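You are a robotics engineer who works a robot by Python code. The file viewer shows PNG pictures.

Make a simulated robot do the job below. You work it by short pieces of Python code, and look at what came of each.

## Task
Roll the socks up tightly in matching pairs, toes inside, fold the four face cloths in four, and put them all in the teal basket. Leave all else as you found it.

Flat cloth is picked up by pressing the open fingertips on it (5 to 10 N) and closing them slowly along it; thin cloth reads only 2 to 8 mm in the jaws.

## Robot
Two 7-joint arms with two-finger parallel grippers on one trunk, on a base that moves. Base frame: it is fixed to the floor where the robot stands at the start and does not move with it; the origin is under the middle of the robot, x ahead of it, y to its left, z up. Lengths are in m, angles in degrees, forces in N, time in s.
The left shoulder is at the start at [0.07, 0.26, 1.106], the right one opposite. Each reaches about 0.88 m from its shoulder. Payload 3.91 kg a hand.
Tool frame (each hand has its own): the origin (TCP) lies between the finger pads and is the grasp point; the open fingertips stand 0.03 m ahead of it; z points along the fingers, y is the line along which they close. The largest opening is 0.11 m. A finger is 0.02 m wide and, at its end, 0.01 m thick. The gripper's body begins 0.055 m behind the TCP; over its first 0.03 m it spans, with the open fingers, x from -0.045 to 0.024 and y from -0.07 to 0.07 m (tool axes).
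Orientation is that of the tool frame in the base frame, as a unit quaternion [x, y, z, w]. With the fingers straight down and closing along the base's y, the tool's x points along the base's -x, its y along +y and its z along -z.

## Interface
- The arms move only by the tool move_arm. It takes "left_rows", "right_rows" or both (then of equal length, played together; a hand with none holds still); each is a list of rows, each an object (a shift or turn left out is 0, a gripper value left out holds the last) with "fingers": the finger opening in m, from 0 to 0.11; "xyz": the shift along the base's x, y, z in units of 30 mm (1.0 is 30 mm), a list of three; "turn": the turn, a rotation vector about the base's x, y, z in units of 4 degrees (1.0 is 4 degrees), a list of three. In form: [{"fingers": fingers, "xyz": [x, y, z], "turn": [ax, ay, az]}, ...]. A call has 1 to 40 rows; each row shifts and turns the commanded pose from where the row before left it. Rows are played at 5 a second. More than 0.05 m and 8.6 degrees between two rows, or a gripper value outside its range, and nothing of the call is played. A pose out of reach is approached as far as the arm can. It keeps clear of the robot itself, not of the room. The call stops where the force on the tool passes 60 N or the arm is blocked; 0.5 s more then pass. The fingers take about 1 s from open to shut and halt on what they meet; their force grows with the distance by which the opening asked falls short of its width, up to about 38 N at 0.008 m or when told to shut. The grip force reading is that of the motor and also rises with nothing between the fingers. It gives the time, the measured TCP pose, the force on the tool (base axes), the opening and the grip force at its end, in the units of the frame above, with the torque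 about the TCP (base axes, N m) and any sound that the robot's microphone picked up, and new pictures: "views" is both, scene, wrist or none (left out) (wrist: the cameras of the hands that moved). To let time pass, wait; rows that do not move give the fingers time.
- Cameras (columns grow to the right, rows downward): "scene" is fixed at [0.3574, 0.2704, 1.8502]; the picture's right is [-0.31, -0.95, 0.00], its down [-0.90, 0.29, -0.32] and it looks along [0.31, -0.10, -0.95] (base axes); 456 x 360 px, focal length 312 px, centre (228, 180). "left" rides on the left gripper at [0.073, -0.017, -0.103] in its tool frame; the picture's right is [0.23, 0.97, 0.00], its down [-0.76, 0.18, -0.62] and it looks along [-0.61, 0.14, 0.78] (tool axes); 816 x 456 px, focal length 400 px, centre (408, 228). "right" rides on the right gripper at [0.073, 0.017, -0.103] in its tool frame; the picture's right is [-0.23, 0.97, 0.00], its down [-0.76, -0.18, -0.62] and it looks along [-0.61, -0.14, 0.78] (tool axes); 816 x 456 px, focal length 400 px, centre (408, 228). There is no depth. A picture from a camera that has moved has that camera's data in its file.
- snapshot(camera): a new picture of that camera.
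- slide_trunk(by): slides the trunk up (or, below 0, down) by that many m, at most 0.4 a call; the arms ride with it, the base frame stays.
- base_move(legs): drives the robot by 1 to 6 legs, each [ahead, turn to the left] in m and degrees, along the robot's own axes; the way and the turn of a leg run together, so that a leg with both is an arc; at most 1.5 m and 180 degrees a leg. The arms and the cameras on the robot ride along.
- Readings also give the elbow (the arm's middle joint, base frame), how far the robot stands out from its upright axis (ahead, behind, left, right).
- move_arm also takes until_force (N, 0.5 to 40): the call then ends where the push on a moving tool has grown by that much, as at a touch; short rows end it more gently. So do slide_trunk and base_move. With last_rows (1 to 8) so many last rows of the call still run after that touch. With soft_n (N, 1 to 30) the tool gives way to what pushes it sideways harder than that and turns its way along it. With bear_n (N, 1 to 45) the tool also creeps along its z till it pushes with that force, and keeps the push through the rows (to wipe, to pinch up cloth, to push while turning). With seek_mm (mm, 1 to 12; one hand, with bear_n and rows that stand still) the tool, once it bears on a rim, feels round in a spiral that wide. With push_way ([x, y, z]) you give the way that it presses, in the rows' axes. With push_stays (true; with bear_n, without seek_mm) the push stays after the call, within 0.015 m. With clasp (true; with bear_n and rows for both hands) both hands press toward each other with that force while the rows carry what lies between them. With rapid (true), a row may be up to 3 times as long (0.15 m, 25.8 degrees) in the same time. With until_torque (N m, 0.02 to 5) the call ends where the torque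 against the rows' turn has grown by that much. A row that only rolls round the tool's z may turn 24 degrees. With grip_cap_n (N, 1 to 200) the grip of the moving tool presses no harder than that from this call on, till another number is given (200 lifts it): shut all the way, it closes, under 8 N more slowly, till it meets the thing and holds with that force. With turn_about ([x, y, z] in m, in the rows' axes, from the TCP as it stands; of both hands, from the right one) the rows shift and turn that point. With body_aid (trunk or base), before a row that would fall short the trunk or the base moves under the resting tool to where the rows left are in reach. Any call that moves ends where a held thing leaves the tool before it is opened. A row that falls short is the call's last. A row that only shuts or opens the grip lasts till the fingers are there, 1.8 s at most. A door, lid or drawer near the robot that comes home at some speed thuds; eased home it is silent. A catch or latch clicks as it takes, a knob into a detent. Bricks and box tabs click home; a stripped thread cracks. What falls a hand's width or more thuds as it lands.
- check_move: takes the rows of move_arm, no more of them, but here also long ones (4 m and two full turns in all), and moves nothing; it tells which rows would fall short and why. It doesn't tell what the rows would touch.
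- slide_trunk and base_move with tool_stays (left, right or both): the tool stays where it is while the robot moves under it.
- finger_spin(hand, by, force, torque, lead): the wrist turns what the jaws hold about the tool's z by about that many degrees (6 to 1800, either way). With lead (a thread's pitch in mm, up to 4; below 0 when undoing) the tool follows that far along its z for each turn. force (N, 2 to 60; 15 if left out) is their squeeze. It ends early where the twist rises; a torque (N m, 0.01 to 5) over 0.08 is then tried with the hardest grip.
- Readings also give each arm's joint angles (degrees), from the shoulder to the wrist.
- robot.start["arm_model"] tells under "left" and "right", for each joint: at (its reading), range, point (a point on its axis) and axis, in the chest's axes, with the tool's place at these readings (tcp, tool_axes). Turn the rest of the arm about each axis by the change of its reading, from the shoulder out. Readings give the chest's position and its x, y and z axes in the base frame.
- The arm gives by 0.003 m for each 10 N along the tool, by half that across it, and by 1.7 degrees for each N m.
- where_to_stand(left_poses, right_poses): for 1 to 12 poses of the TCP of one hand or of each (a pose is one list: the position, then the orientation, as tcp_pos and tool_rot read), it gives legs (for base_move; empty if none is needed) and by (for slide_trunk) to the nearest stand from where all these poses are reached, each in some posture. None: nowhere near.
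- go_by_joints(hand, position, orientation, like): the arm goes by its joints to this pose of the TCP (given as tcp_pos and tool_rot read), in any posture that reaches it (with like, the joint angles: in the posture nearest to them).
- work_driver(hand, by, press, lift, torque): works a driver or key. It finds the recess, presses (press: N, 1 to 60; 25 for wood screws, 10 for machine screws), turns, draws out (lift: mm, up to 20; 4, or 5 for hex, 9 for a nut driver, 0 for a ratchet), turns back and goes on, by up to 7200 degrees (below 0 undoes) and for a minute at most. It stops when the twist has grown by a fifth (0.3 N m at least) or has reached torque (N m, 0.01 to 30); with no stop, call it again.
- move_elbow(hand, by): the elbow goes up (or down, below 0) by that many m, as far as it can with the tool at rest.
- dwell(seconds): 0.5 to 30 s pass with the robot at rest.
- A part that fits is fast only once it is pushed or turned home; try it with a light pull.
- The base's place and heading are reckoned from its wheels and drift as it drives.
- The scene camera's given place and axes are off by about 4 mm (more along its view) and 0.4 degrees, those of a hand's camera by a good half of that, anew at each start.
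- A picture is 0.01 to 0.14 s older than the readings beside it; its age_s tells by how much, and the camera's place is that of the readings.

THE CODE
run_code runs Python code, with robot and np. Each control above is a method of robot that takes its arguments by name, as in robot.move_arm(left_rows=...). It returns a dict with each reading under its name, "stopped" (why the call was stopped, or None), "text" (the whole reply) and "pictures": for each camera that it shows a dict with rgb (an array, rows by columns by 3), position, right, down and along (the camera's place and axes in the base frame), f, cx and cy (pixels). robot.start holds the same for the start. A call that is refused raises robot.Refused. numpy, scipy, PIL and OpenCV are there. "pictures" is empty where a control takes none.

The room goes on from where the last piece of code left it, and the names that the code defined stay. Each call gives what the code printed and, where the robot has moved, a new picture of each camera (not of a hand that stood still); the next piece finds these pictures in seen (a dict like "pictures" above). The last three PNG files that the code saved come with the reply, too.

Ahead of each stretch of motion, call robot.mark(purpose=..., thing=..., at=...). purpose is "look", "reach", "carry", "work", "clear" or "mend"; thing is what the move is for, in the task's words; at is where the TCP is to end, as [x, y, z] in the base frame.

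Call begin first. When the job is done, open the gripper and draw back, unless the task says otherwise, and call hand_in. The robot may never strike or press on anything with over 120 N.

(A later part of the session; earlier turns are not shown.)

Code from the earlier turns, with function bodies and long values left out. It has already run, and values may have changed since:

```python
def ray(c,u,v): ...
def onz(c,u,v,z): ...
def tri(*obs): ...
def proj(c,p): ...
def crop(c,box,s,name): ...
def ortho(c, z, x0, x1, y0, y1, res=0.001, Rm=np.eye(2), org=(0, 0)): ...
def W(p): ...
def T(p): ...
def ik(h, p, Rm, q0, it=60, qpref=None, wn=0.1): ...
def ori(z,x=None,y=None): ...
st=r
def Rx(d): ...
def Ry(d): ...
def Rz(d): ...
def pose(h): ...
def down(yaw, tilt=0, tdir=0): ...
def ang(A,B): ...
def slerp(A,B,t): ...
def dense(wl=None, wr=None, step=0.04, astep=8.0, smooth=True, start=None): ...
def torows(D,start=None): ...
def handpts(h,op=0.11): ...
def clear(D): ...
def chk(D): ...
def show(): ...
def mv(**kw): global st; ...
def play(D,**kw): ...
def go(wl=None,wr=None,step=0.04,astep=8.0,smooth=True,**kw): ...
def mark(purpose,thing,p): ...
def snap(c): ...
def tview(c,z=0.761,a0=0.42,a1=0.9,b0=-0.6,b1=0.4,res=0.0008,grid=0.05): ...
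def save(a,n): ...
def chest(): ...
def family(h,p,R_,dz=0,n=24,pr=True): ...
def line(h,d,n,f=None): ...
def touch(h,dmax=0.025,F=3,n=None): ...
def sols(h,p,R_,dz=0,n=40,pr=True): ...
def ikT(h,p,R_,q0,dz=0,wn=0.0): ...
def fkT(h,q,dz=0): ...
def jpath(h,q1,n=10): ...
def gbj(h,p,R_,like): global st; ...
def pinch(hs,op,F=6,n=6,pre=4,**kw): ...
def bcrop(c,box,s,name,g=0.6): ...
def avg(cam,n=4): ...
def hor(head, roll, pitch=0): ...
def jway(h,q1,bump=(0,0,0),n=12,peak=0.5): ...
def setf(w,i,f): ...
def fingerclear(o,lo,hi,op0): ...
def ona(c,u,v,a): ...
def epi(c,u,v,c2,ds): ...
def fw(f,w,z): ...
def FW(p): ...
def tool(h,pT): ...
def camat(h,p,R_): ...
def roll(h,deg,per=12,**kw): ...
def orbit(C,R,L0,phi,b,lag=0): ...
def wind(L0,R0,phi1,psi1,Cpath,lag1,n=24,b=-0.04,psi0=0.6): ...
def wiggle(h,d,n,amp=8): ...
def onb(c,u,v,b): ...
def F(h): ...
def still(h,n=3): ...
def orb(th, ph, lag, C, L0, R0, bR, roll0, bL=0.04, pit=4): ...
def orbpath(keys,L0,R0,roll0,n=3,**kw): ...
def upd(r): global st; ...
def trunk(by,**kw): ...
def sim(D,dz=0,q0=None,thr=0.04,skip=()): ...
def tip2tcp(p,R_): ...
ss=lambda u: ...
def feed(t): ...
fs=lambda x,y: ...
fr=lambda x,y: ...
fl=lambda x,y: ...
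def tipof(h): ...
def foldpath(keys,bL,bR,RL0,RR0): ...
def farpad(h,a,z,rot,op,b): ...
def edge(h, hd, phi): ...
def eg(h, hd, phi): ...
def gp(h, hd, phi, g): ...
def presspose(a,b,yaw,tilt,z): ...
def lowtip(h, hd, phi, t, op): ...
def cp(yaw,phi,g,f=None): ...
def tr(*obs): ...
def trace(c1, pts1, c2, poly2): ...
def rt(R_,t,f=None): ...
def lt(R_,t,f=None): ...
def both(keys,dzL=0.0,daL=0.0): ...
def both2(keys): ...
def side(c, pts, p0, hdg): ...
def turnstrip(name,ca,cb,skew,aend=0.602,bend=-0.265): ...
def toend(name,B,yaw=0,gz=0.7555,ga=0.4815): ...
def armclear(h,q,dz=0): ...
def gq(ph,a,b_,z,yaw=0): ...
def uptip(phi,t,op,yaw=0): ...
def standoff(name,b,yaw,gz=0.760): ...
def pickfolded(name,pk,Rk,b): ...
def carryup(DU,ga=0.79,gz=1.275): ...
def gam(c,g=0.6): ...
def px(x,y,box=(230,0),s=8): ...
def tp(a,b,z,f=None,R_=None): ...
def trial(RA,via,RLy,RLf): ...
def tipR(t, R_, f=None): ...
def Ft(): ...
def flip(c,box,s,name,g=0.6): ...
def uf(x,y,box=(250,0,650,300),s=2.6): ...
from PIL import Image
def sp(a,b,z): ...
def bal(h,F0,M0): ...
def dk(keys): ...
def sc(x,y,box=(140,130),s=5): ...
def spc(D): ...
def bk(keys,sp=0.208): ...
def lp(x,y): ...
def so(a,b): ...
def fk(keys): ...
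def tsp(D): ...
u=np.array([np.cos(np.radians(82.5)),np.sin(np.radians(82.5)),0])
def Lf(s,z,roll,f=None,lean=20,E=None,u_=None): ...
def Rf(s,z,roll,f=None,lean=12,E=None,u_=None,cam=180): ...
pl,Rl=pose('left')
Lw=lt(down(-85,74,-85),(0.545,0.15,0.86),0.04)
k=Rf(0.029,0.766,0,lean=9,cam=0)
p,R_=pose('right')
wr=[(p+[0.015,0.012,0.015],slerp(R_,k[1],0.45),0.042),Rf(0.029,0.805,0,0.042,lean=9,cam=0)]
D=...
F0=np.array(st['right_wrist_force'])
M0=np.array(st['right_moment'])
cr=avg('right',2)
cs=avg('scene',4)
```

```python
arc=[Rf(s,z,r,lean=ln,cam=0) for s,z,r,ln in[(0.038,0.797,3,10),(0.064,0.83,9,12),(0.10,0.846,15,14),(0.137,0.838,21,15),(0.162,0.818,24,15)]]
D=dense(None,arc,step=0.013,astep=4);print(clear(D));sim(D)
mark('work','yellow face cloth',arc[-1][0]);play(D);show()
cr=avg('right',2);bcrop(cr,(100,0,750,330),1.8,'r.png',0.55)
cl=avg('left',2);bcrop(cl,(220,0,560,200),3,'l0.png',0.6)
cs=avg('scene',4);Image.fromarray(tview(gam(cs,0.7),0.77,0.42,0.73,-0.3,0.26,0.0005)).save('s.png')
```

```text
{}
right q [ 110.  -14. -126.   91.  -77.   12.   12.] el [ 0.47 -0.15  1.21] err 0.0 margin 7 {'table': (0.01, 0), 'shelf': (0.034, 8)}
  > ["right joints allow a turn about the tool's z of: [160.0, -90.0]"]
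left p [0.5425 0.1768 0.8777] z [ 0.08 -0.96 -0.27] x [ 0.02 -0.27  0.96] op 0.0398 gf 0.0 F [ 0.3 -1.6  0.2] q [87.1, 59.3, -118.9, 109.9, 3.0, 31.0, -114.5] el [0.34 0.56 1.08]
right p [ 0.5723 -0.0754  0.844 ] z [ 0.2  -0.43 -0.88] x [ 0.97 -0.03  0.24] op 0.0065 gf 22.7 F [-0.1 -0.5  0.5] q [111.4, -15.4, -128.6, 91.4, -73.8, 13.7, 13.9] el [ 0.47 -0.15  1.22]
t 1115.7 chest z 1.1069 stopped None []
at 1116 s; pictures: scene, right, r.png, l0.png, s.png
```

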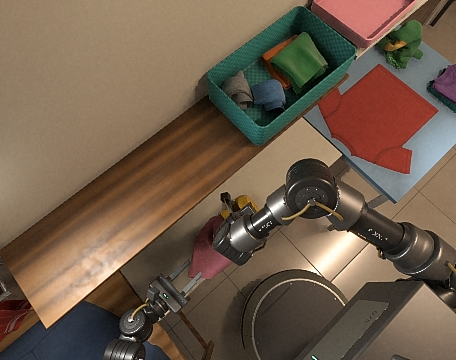

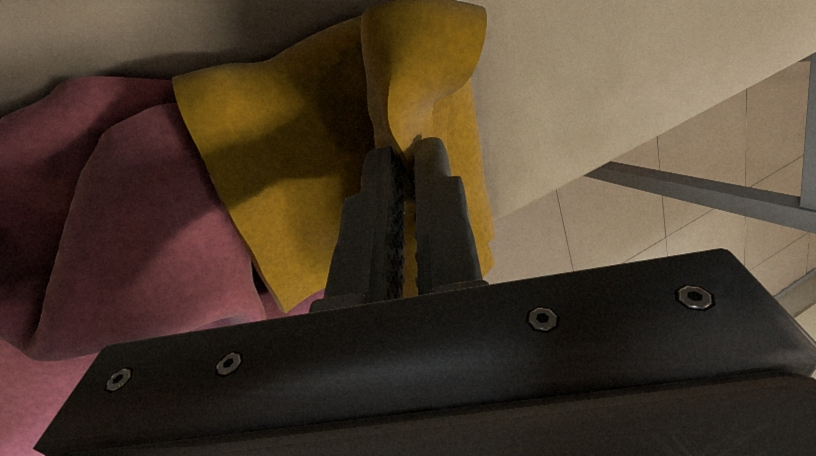

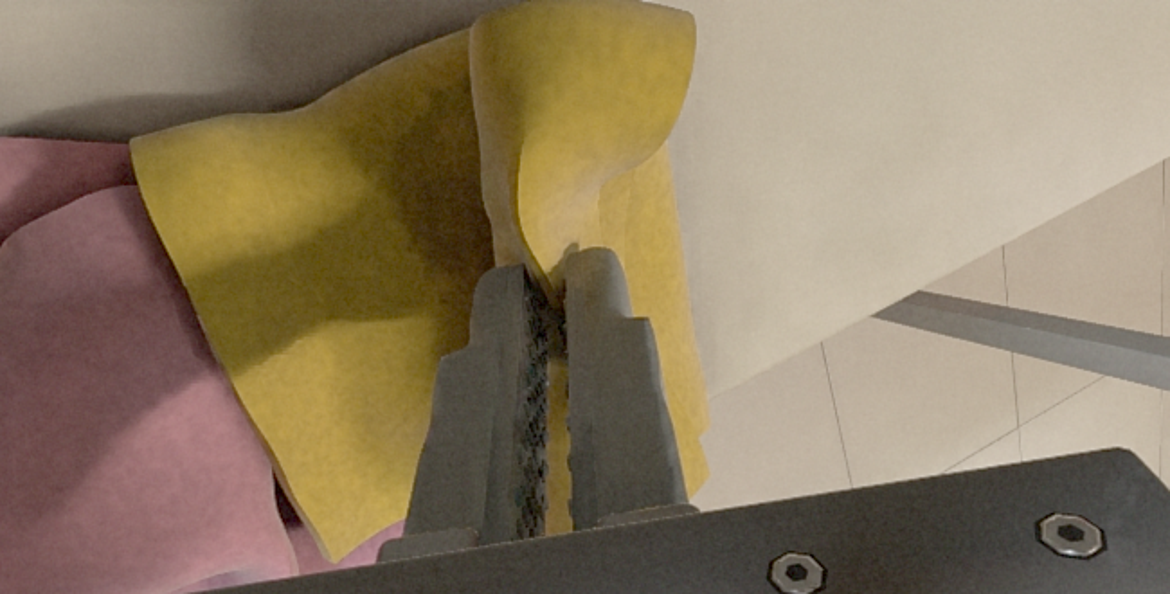

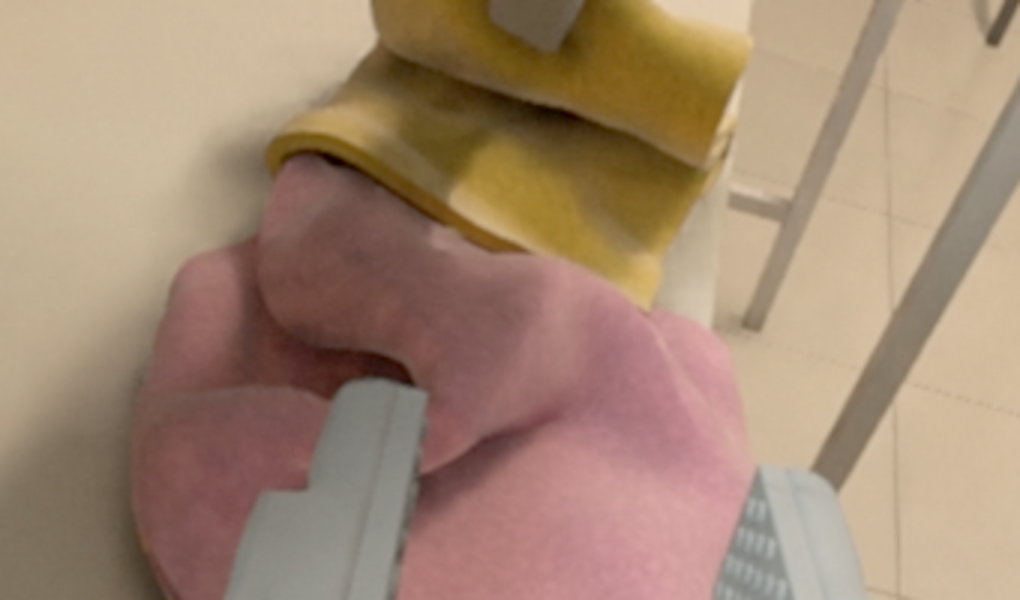

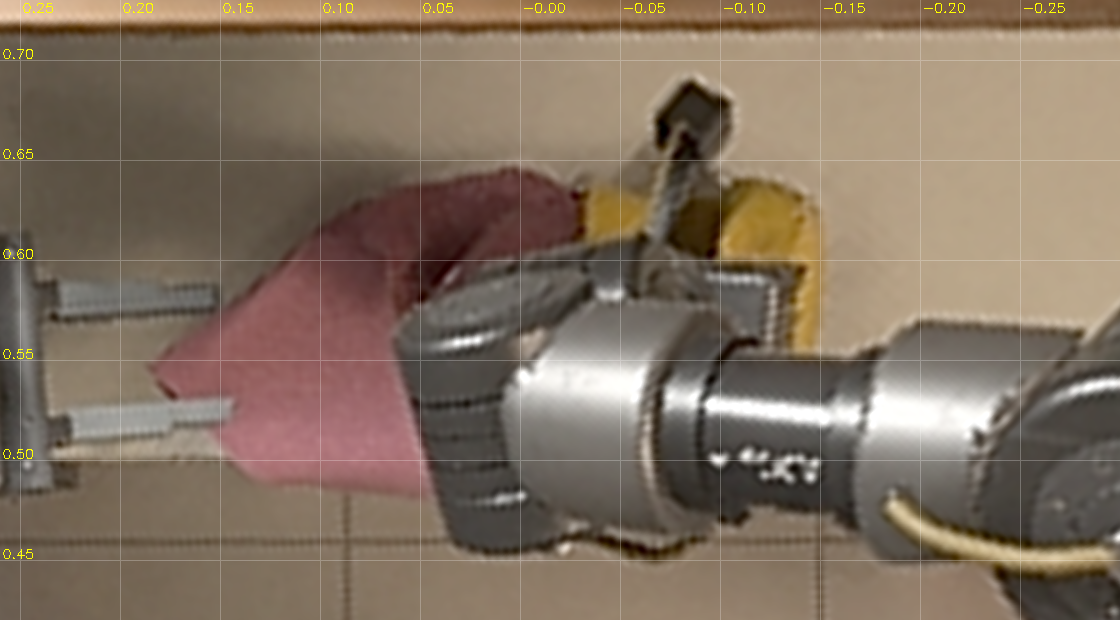

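```python
go(None,[Rf(0.177,0.808,25,lean=15,cam=0)],step=0.008)
mark('clear','yellow face cloth',Rf(0.21,0.85,22,lean=15,cam=0)[0])
D={'right':[list(Rf(s,z,r,f,lean=15,cam=0)) for s,z,r,f in[(0.179,0.81,25,0.03),(0.184,0.816,25,0.05),(0.189,0.826,24,0.055),(0.193,0.838,22,0.055),(0.195,0.852,19,0.055)]]}
print(clear(D));sim(D);play(D,grip_cap_n=200);show()
cr=avg('right',2);bcrop(cr,(100,0,750,330),1.8,'r.png',0.55)
cl=avg('left',2);bcrop(cl,(220,0,560,200),3,'l0.png',0.6)
```

```text
> ["right joints allow a turn about the tool's z of: [160.0, -60.0]"]
{('right', 'shelf'): (0.024, 4)}
right q [ 115.  -15. -124.   90.  -73.   16.   13.] el [ 0.46 -0.15  1.25] err 0.0 margin 4 {'shelf': (0.024, 4)}
  > ["right joints allow a turn about the tool's z of: [160.0, -100.0]"]
left p [0.5426 0.1767 0.8775] z [ 0.08 -0.96 -0.27] x [ 0.02 -0.27  0.96] op 0.0398 gf 0.1 F [ 0.2 -1.3  0. ] q [87.1, 59.3, -118.9, 109.9, 3.0, 31.0, -114.5] el [0.34 0.56 1.08]
right p [ 0.5764 -0.0448  0.8824] z [ 0.22 -0.35 -0.91] x [ 0.97 -0.04  0.25] op 0.0547 gf 0.0 F [-0.3 -0.3  0.2] q [115.3, -14.5, -123.5, 90.6, -73.6, 15.7, 13.1] el [ 0.46 -0.15  1.25]
t 1118.6 chest z 1.1069 stopped None []
at 1119 s; pictures: scene, right, r.png, l0.png
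```

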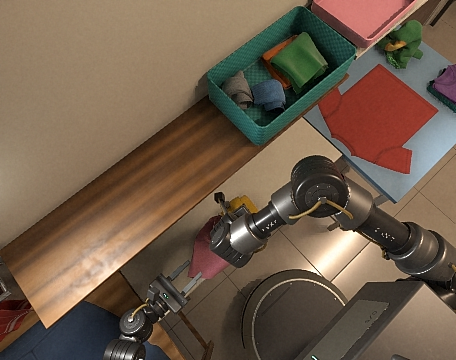

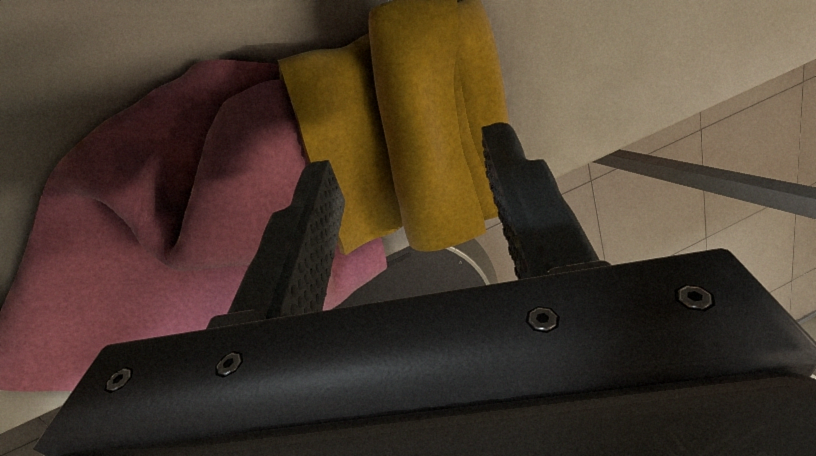

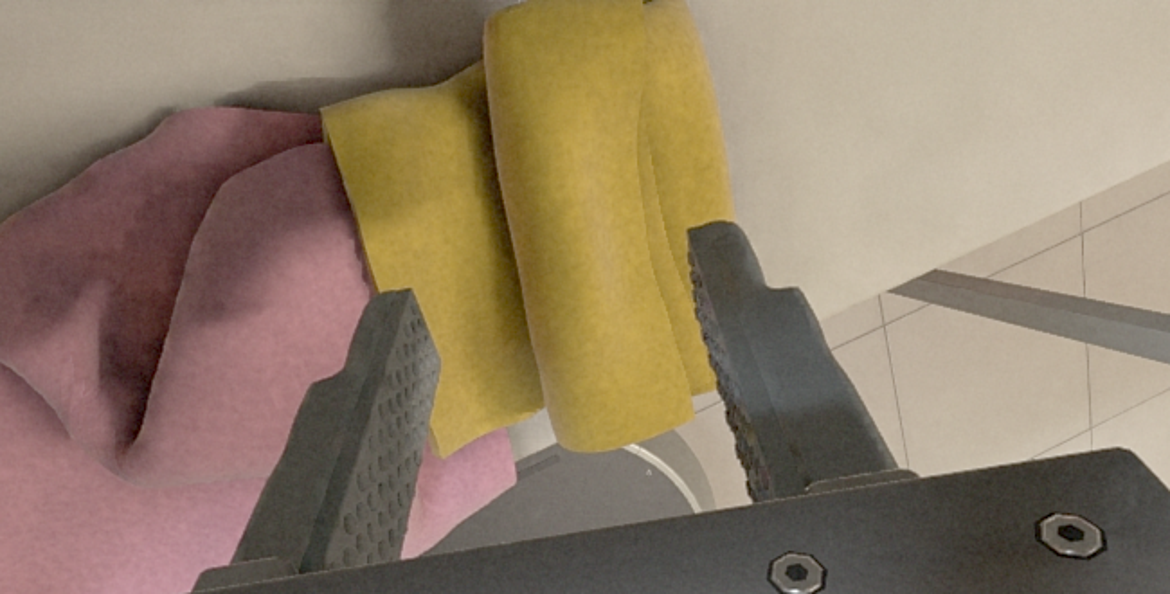

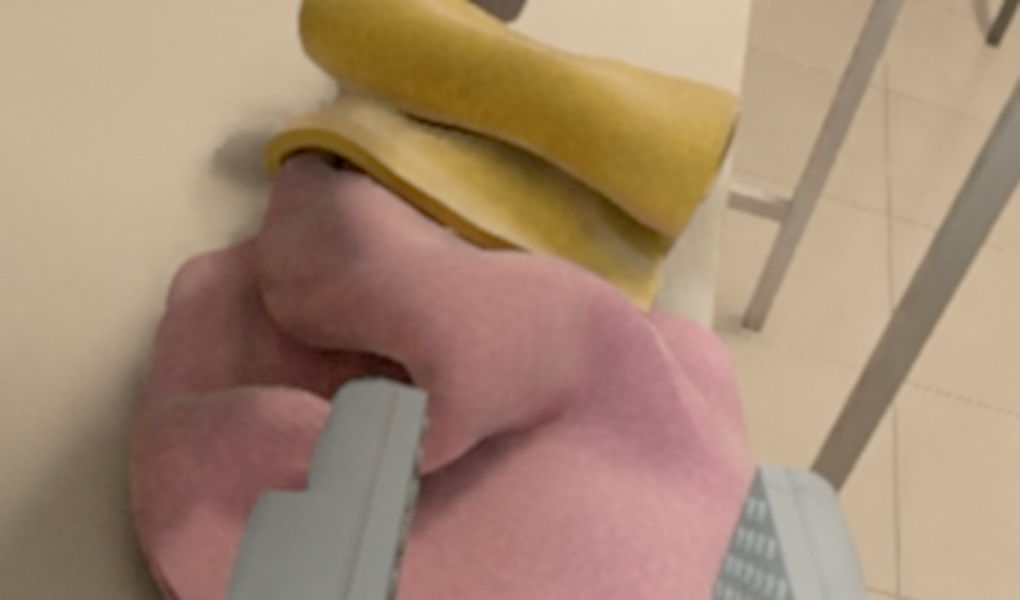

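```python
cr=avg('right',5);cl=avg('left',4);cs=avg('scene',4)
print('flap front corner',tr((cr,485,233),(cl,465.7,32.5)))
print('B',tr((cr,345,252),(cl,437,103)))
print('lower back corner',tr((cr,279,60),(cl,309,52)))
print('bight front',tr((cr,410,243),(cl,446,68)))
bcrop(cr,(340,0,540,270),4.2,'r.png',0.5)
```

```text
flap front corner (array([ 0.5139, -0.0922,  0.8063]), [0.0001, 0.0001])
B (array([ 0.5271, -0.0161,  0.7826]), [0.0017, 0.0017])
lower back corner (array([ 0.6334, -0.0281,  0.7877]), [0.001, 0.001])
bight front (array([ 0.5233, -0.0517,  0.794 ]), [0.0012, 0.0012])
at 1119 s; pictures: r.png
```

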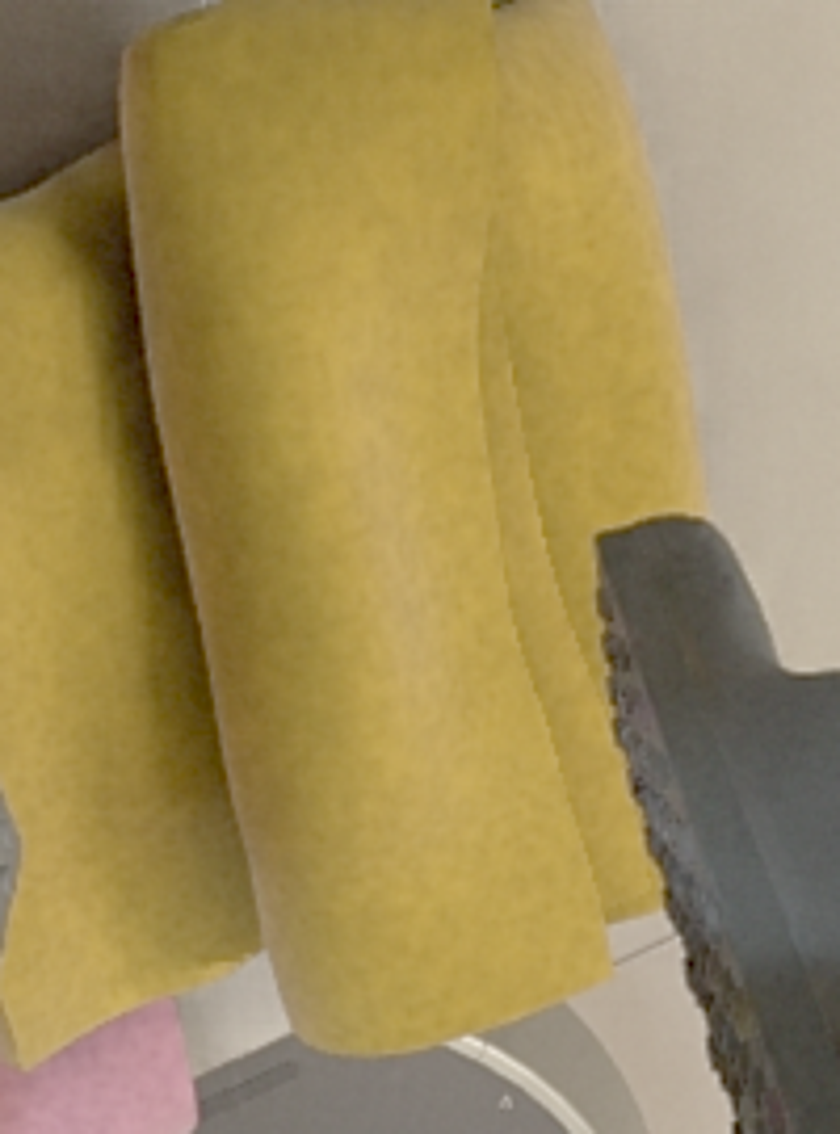

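```python
for nm,uv in[('edge back',(457,20)),('edge mid',(454,85)),('edge2',(467,115)),('edge',(464,150)),('crease',(500,50)),('crease',(507,118)),('bight',(371,40)),('bight',(383,125))]:
    print(nm,[T(onz(cr,*uv,z)).round(3)[:2] for z in(0.78,0.795,0.805)])
E1=np.array([0.556,-0.10,0])
def Rl_(s,z,roll,op,f=None,lean=10):
    # inner tip edge of the right (lower) finger at E1+u*s
    yaw=np.degrees(np.arctan2(u[1],u[0]))-90;R_=Rz(yaw)@Rx(-roll)@down(0,lean,0)
    return lt(R_,E1+u*s+[0,0,z]-R_[:,1]*op/2,op if f is None else f)
w=[Rl_(-0.03,0.835,-15,0.04),Rl_(-0.036,0.812,-48,0.04),Rl_(-0.016,0.796,-50,0.04),Rl_(0.012,0.787,-50,0.04)]
D=dense(None,w,step=0.02,astep=7.5);chk(D);sim(D)
```

```text
edge back [array([ 0.622, -0.121]), array([ 0.622, -0.115]), array([ 0.622, -0.111])]
edge mid [array([ 0.592, -0.109]), array([ 0.594, -0.104]), array([ 0.595, -0.1  ])]
edge2 [array([ 0.574, -0.112]), array([ 0.577, -0.106]), array([ 0.579, -0.102])]
edge [array([ 0.555, -0.104]), array([ 0.56 , -0.099]), array([ 0.563, -0.095])]
crease [array([ 0.6 , -0.14]), array([ 0.601, -0.133]), array([ 0.602, -0.128])]
crease [array([ 0.563, -0.135]), array([ 0.567, -0.127]), array([ 0.569, -0.123])]
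bight [array([ 0.628, -0.074]), array([ 0.628, -0.071]), array([ 0.627, -0.069])]
bight [array([ 0.587, -0.064]), array([ 0.589, -0.062]), array([ 0.591, -0.06 ])]
rows 12 clear {('right', 'shelf'): (0.025, 0)} | every row is in reach
right q [  87.   42. -113.  117.  -16.  -11.  -16.] el [ 0.43 -0.5   1.08] err 0.0 margin 15 {'shelf': (0.025, 0), 'table': (0.033, 11)}
at 1119 s; pictures: scene
```

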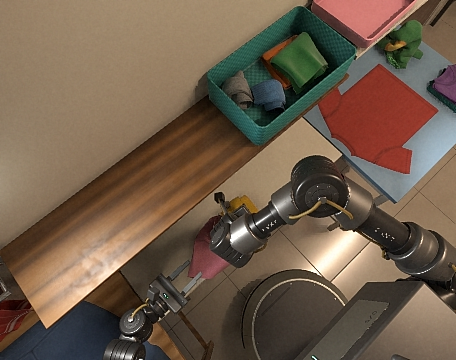

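```python
D=dense(None,w[:2],step=0.02,astep=7.5);mark('mend','yellow face cloth',w[-1][0]);play(D);show()
cr2=avg('right',4);bcrop(cr2,(200,0,650,300),2.6,'r.png',0.5)
cl=avg('left',2);bcrop(cl,(260,0,520,130),4,'l0.png',0.6)
```

```text
> ["right joints allow a turn about the tool's z of: [190.0, -160.0]"]
left p [0.5426 0.1769 0.8776] z [ 0.08 -0.96 -0.27] x [ 0.02 -0.27  0.96] op 0.0398 gf 0.1 F [-0.3 -1.5  0.4] q [87.1, 59.3, -118.9, 109.9, 2.9, 31.0, -114.4] el [0.34 0.56 1.08]
right p [ 0.5544 -0.1464  0.8473] z [ 0.27  0.7  -0.66] x [ 0.96 -0.26  0.12] op 0.0398 gf 0.0 F [-0.  -0.3  0.2] q [92.7, 48.7, -114.3, 120.8, -20.5, -7.0, -15.5] el [ 0.4  -0.54  1.11]
t 1120.9 chest z 1.1066 stopped None []
at 1121 s; pictures: scene, right, r.png, l0.png
```

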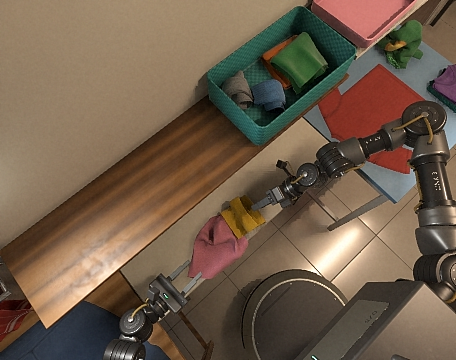

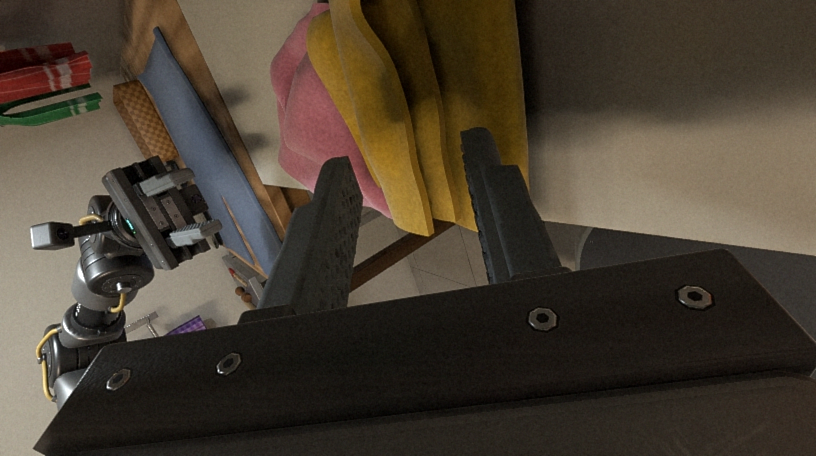

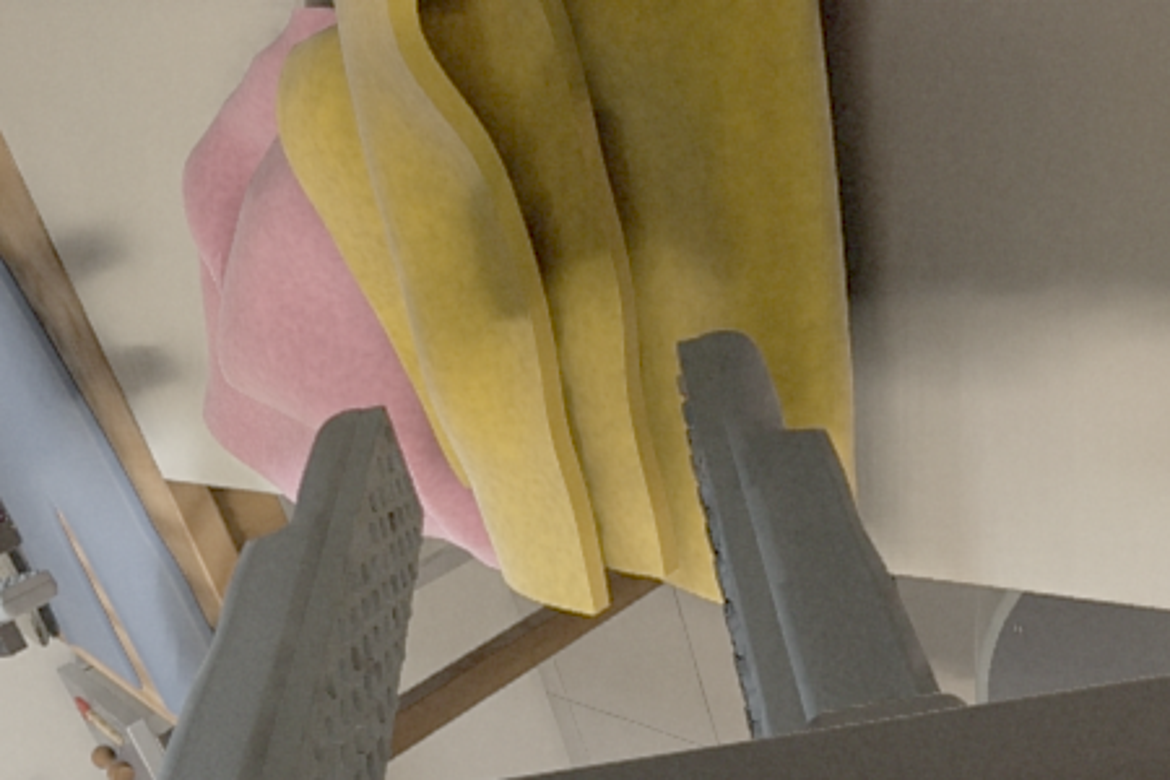

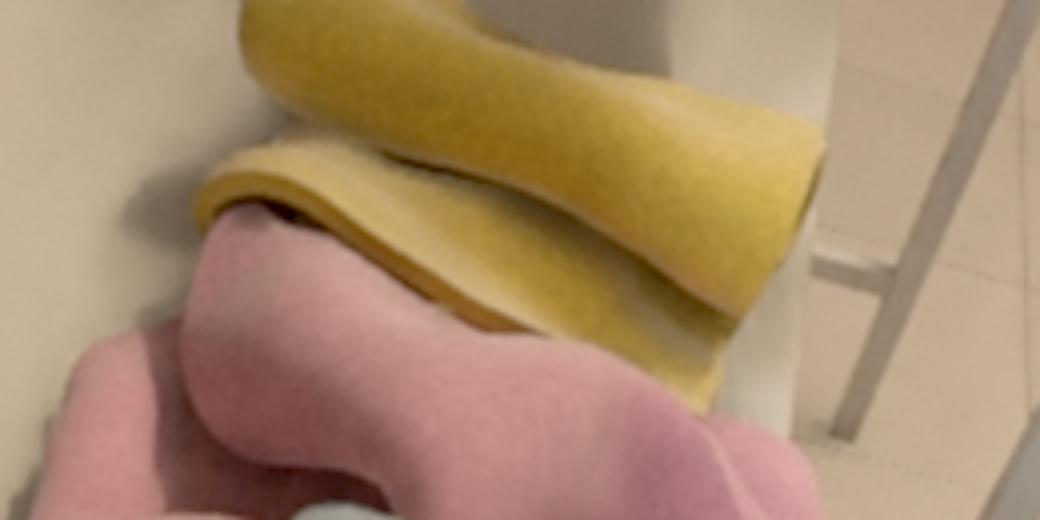

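```python
def c2(x,y): return (200+x/2.6,y/2.6)
def c1(x,y): return (340+x/4.2,y/4.2)
print('upper');trace(cr2,[c2(465,160),c2(520,280),c2(548,400),c2(575,520),c2(595,612)],cr,[c1(495,50),c1(490,230),c1(478,340),c1(490,500),c1(520,660),c1(570,800),c1(610,975)])
print('lower');trace(cr2,[c2(590,160),c2(615,270),c2(628,400),c2(650,510),c2(663,575)],cr,[c1(495,250),c1(505,340),c1(525,460),c1(560,580),c1(600,690),c1(640,830),c1(662,912)])
p,R_=pose('right');print('lower finger tip',p+R_@np.array([-0.01,0.02,0.03]),p+R_@np.array([0.01,0.02,0.03]))
```

```text
upper
(378.8461538461538, 61.53846153846153) [ 0.5996 -0.1003  0.8089] [0.0001, 0.0001]
(400.0, 107.6923076923077) [ 0.5789 -0.097   0.8033] [0.0001, 0.0001]
(410.7692307692308, 153.84615384615384) [ 0.5571 -0.0946  0.8037] [0.0001, 0.0001]
(421.1538461538462, 200.0) [ 0.5343 -0.0943  0.8058] [0.0002, 0.0002]
(428.8461538461538, 235.3846153846154) [ 0.5145 -0.0924  0.8068] [0.0, 0.0]
lower
(426.9230769230769, 61.53846153846153) [ 0.5935 -0.109   0.7913] [0.0, 0.0]
(436.53846153846155, 103.84615384615384) [ 0.5754 -0.1072  0.791 ] [0.0001, 0.0001]
(441.53846153846155, 153.84615384615384) [ 0.5536 -0.1063  0.7953] [0.0, 0.0]
(450.0, 196.15384615384616) [ 0.5329 -0.1058  0.7972] [0.0001, 0.0001]
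(455.0, 221.15384615384616) [ 0.52   -0.1053  0.7981] [0.0001, 0.0001]
lower finger tip [ 0.5511 -0.1361  0.8115] [ 0.5703 -0.1412  0.8138]
at 1121 s; pictures: none, as the robot has not moved
```

```python
E1=np.array([0.543,-0.107,0])
w=[Rl_(-0.018,0.799,-50,0.04),Rl_(-0.002,0.7855,-52,0.04),Rl_(0.014,0.7825,-52,0.04)]
D=dense(None,w,step=0.006,smooth=False);print(clear(D));play(D,until_force=4);show()
cr2=avg('right',3);bcrop(cr2,(200,0,650,300),2.6,'r.png',0.5)
cl=avg('left',2);bcrop(cl,(260,0,520,130),4,'l0.png',0.6)
```

```text
{}
  > ["right joints allow a turn about the tool's z of: [190.0, -160.0]"]
left p [0.5424 0.1766 0.8777] z [ 0.08 -0.96 -0.27] x [ 0.02 -0.27  0.96] op 0.0398 gf 0.0 F [-0.  -1.5  0.1] q [87.1, 59.3, -119.0, 109.9, 3.0, 31.0, -114.5] el [0.34 0.56 1.08]
right p [ 0.5477 -0.1061  0.8179] z [ 0.27  0.75 -0.61] x [ 0.96 -0.26  0.11] op 0.0398 gf 0.0 F [-0.1 -1.2 -0.1] q [85.6, 44.0, -114.2, 119.1, -13.0, -11.7, -19.0] el [ 0.42 -0.51  1.07]
t 1123.6 chest z 1.107 stopped None []
at 1124 s; pictures: scene, right, r.png, l0.png
```

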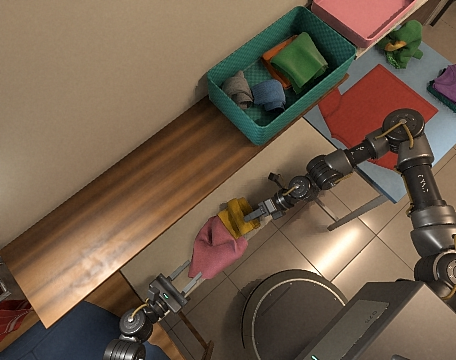

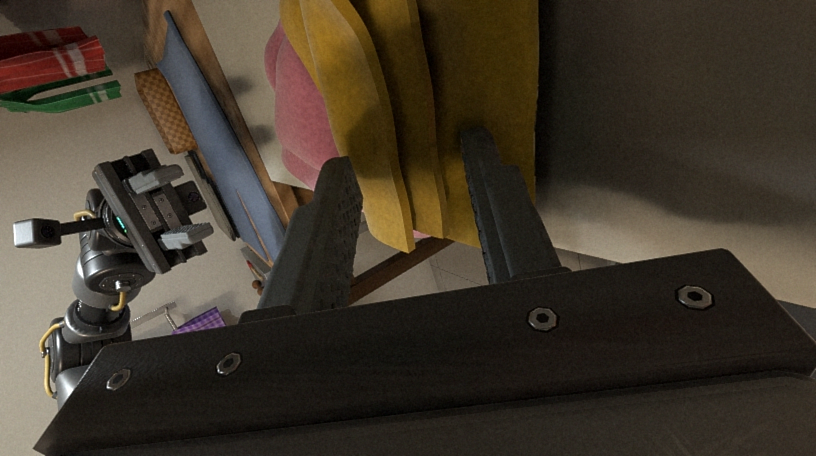

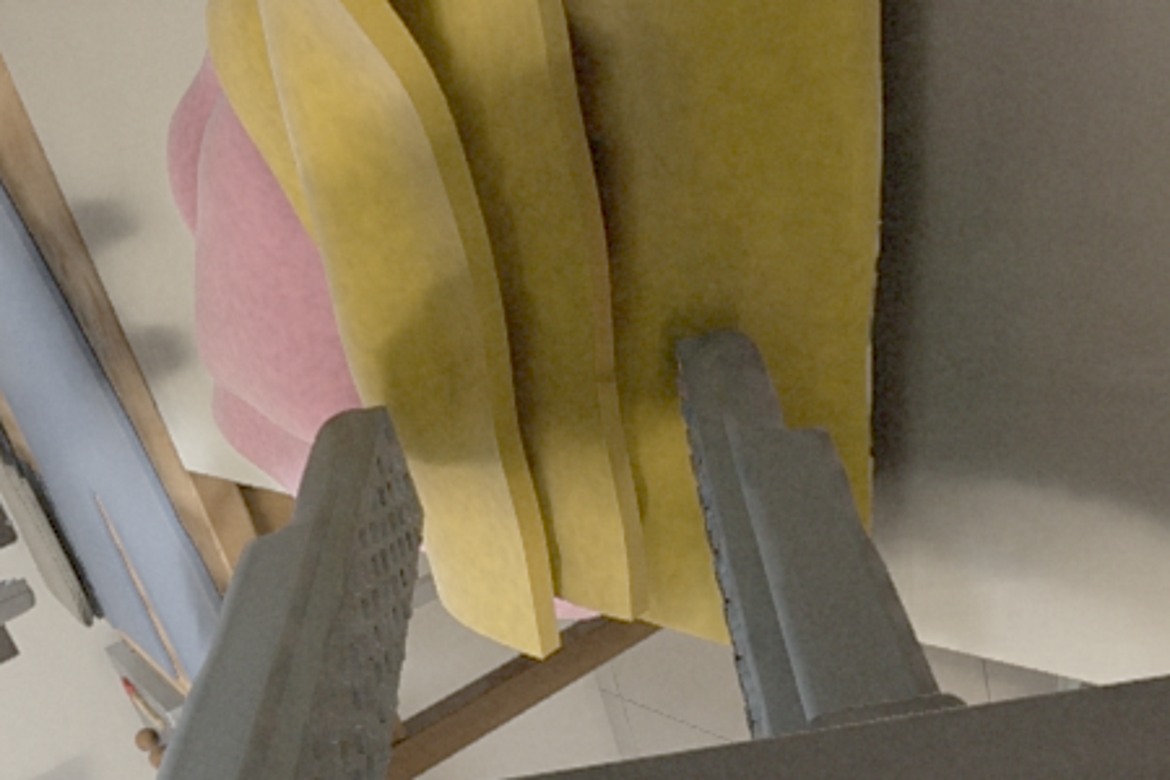

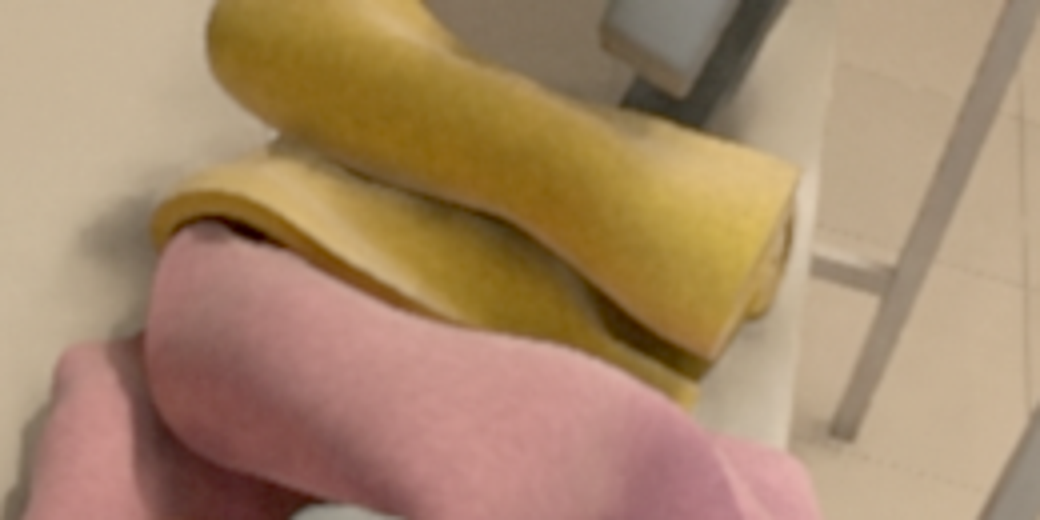

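```python
cs=avg('scene',4);Image.fromarray(tview(gam(cs,0.7),0.785,0.46,0.68,-0.2,0.1,0.0003,0.02)).save('s.png')
RLh=down(-88,60,-88)
w=[lt(RLh,(0.572,0.04,0.835),0.03),lt(RLh,(0.575,-0.016,0.805),0.03)]
D=dense(w,None,step=0.022);chk(D);sim(D)
print(clear(dense(w+[lt(RLh,(0.575,-0.018,0.77),0.03)],None,step=0.022)))
```

```text
rows 9 clear {} | every row is in reach
left q [  87.   31. -117.  102.   -5.   11. -107.] el [0.47 0.42 1.08] err 0.0 margin 28 {}
{('left', 'table'): (0.022, 9)}
at 1124 s; pictures: scene, s.png
```

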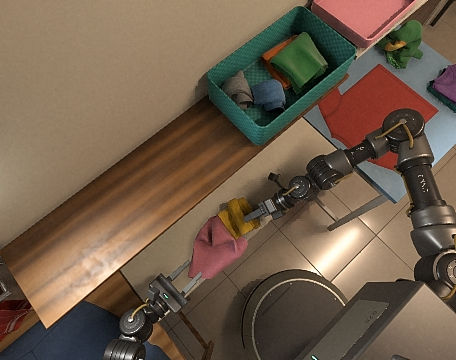

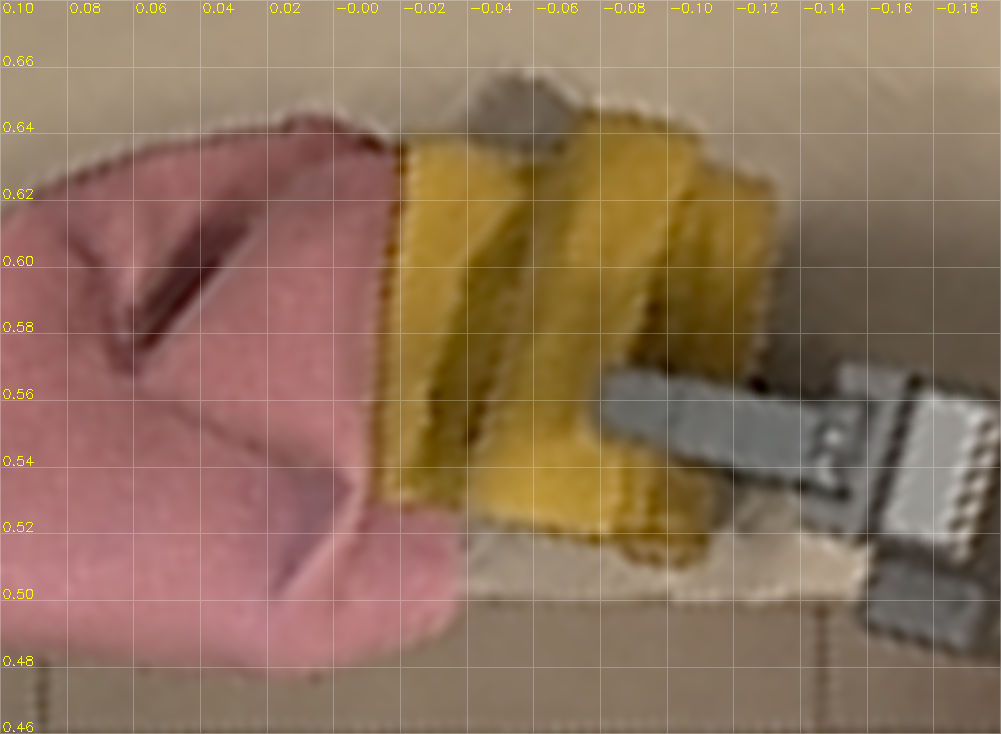

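```python
w=[lt(RLh,(0.574,0.04,0.835),0.025),lt(RLh,(0.582,-0.024,0.805),0.025),lt(RLh,(0.582,-0.025,0.785),0.025)]
mark('mend','yellow face cloth',tip2tcp((0.582,-0.025,0.772),RLh));go(w,None,step=0.022)
touch('left',0.02,F=4);print(tipof('left'),T(st['left_wrist_force']))
D=dense(None,[Rl_(0.022,0.7845,-54,0.04),Rl_(0.033,0.7845,-55,0.04)],step=0.005,smooth=False);play(D);show()
cr2=avg('right',3);bcrop(cr2,(200,0,650,300),2.6,'r.png',0.5)
cl=avg('left',2);bcrop(cl,(220,0,680,260),2.5,'l0.png',0.6)
```

```text
> ["left joints allow a turn about the tool's z of: [70.0, -300.0]"]
  > ["left joints allow a turn about the tool's z of: [70.0, -300.0]", "stopped in row 10 (left hand): the force on the tool changed by as much as was asked; the commanded pose now lies on the row's line, as far along as the tool got"]
[ 0.5821 -0.0253  0.7718] [-0.4642 -1.3246  2.9   ]
  > ["right joints allow a turn about the tool's z of: [190.0, -160.0]"]
left p [ 0.5813 -0.0041  0.7953] z [ 0.03 -0.87 -0.49] x [ 0.02 -0.49  0.87] op 0.0248 gf 0.1 F [-0.5 -1.5  2.7] q [83.0, 28.8, -116.8, 97.6, -4.2, 12.1, -109.0] el [0.47 0.41 1.05]
right p [ 0.5499 -0.0885  0.8185] z [ 0.27  0.78 -0.57] x [ 0.96 -0.27  0.1 ] op 0.0398 gf 0.2 F [ 0.  -1.2 -0.1] q [83.9, 42.5, -113.0, 118.2, -10.7, -11.7, -19.0] el [ 0.42 -0.51  1.06]
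t 1129.6 chest z 1.1039 stopped None []
at 1130 s; pictures: scene, right, left, r.png, l0.png
```

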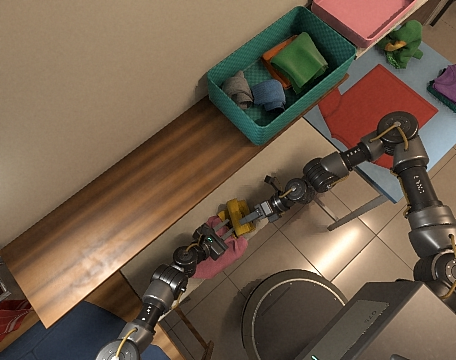

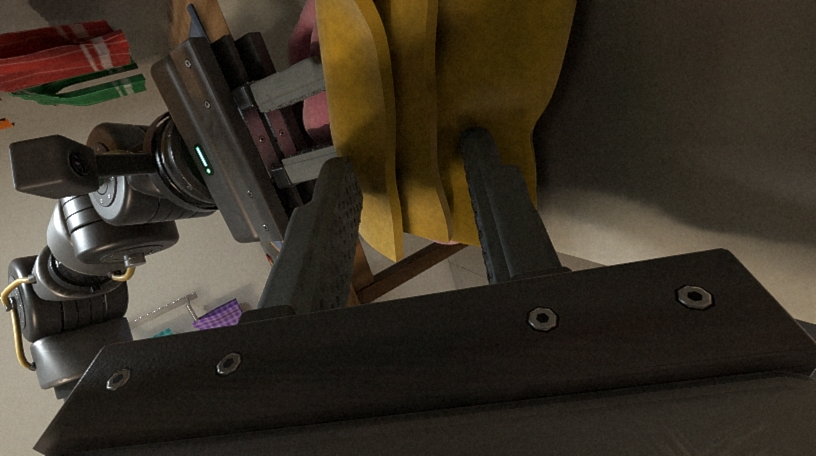

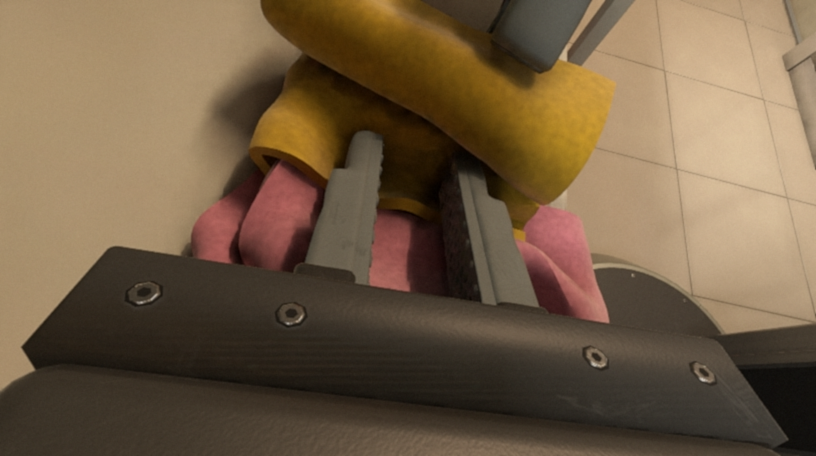

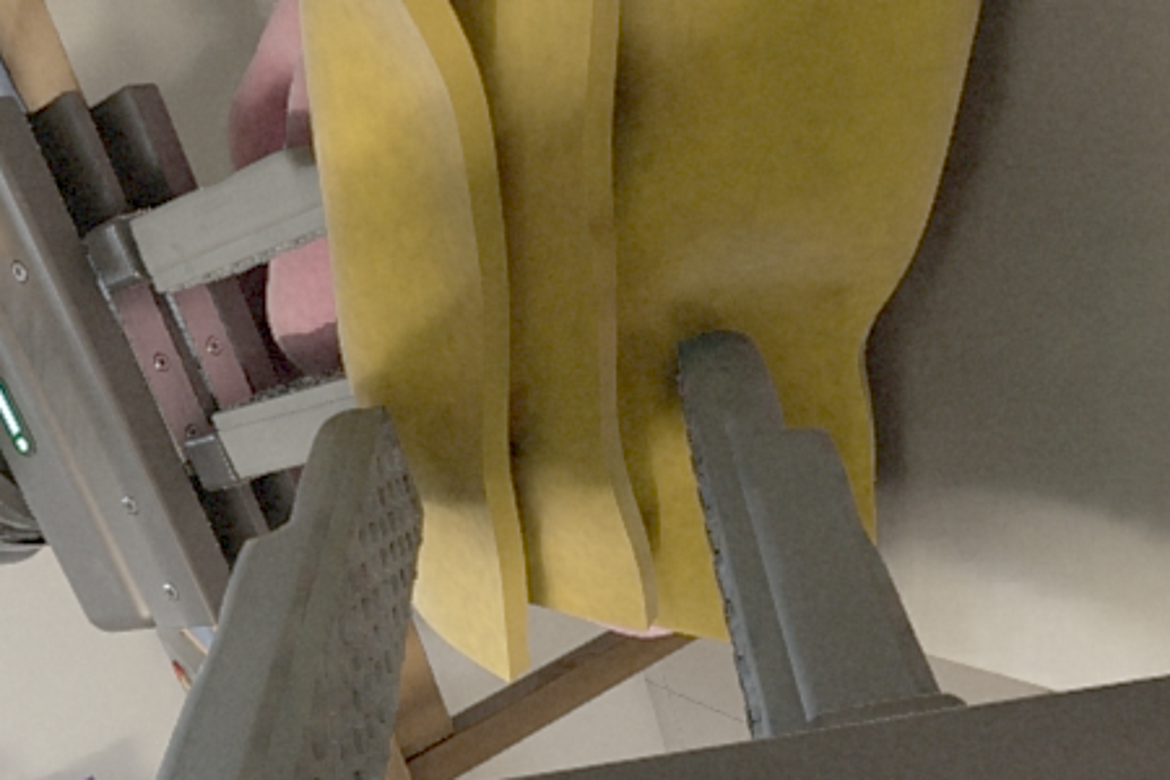

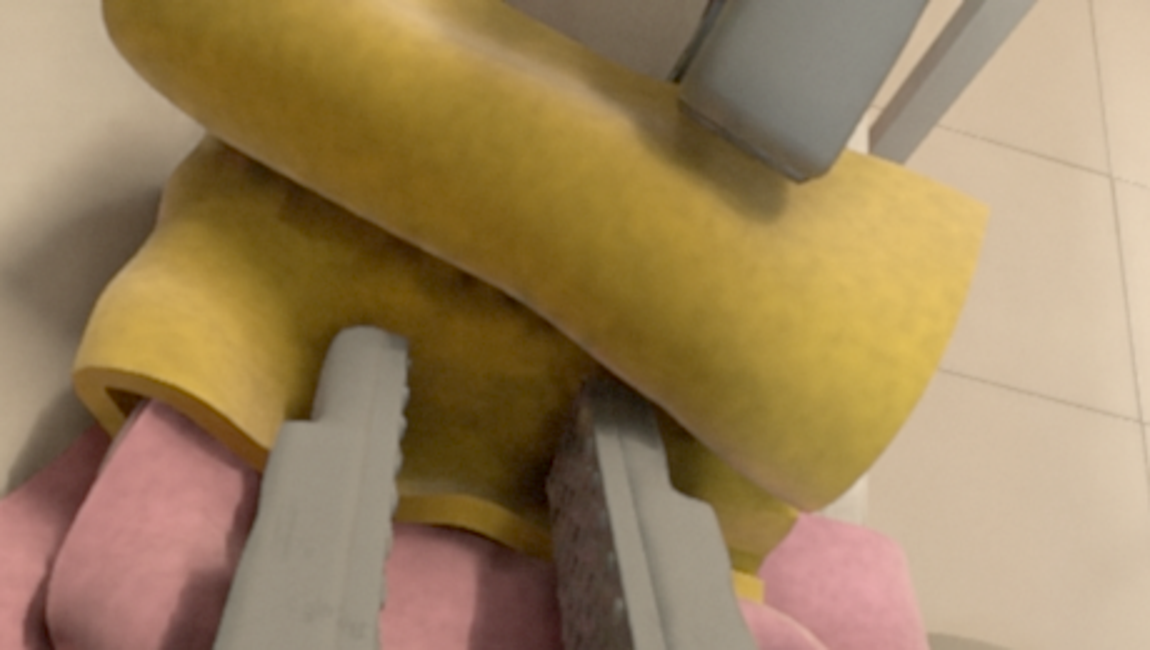

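```python
go(None,[Rl_(0.032,0.7895,-50,0.04)],step=0.005)
cr2=avg('right',3);bcrop(cr2,(200,0,650,300),2.6,'r.png',0.5)
cl=avg('left',2);bcrop(cl,(220,0,680,260),2.5,'l0.png',0.6)
p,R_=pose('right')
for yy in(0.019,0.012,0.005,-0.005):
    print(yy,[(zz,proj(cr2,W(p+R_@np.array([0,yy,zz]))).round(0)) for zz in(0.03,0.02,0.01)])
```

```text
> ["right joints allow a turn about the tool's z of: [190.0, -160.0]"]
0.019 [(0.03, array([458., 151.])), (0.02, array([460., 165.])), (0.01, array([463., 180.]))]
0.012 [(0.03, array([439., 155.])), (0.02, array([441., 169.])), (0.01, array([443., 184.]))]
0.005 [(0.03, array([421., 159.])), (0.02, array([421., 173.])), (0.01, array([422., 188.]))]
-0.005 [(0.03, array([395., 164.])), (0.02, array([394., 178.])), (0.01, array([393., 194.]))]
at 1131 s; pictures: scene, right, r.png, l0.png
```

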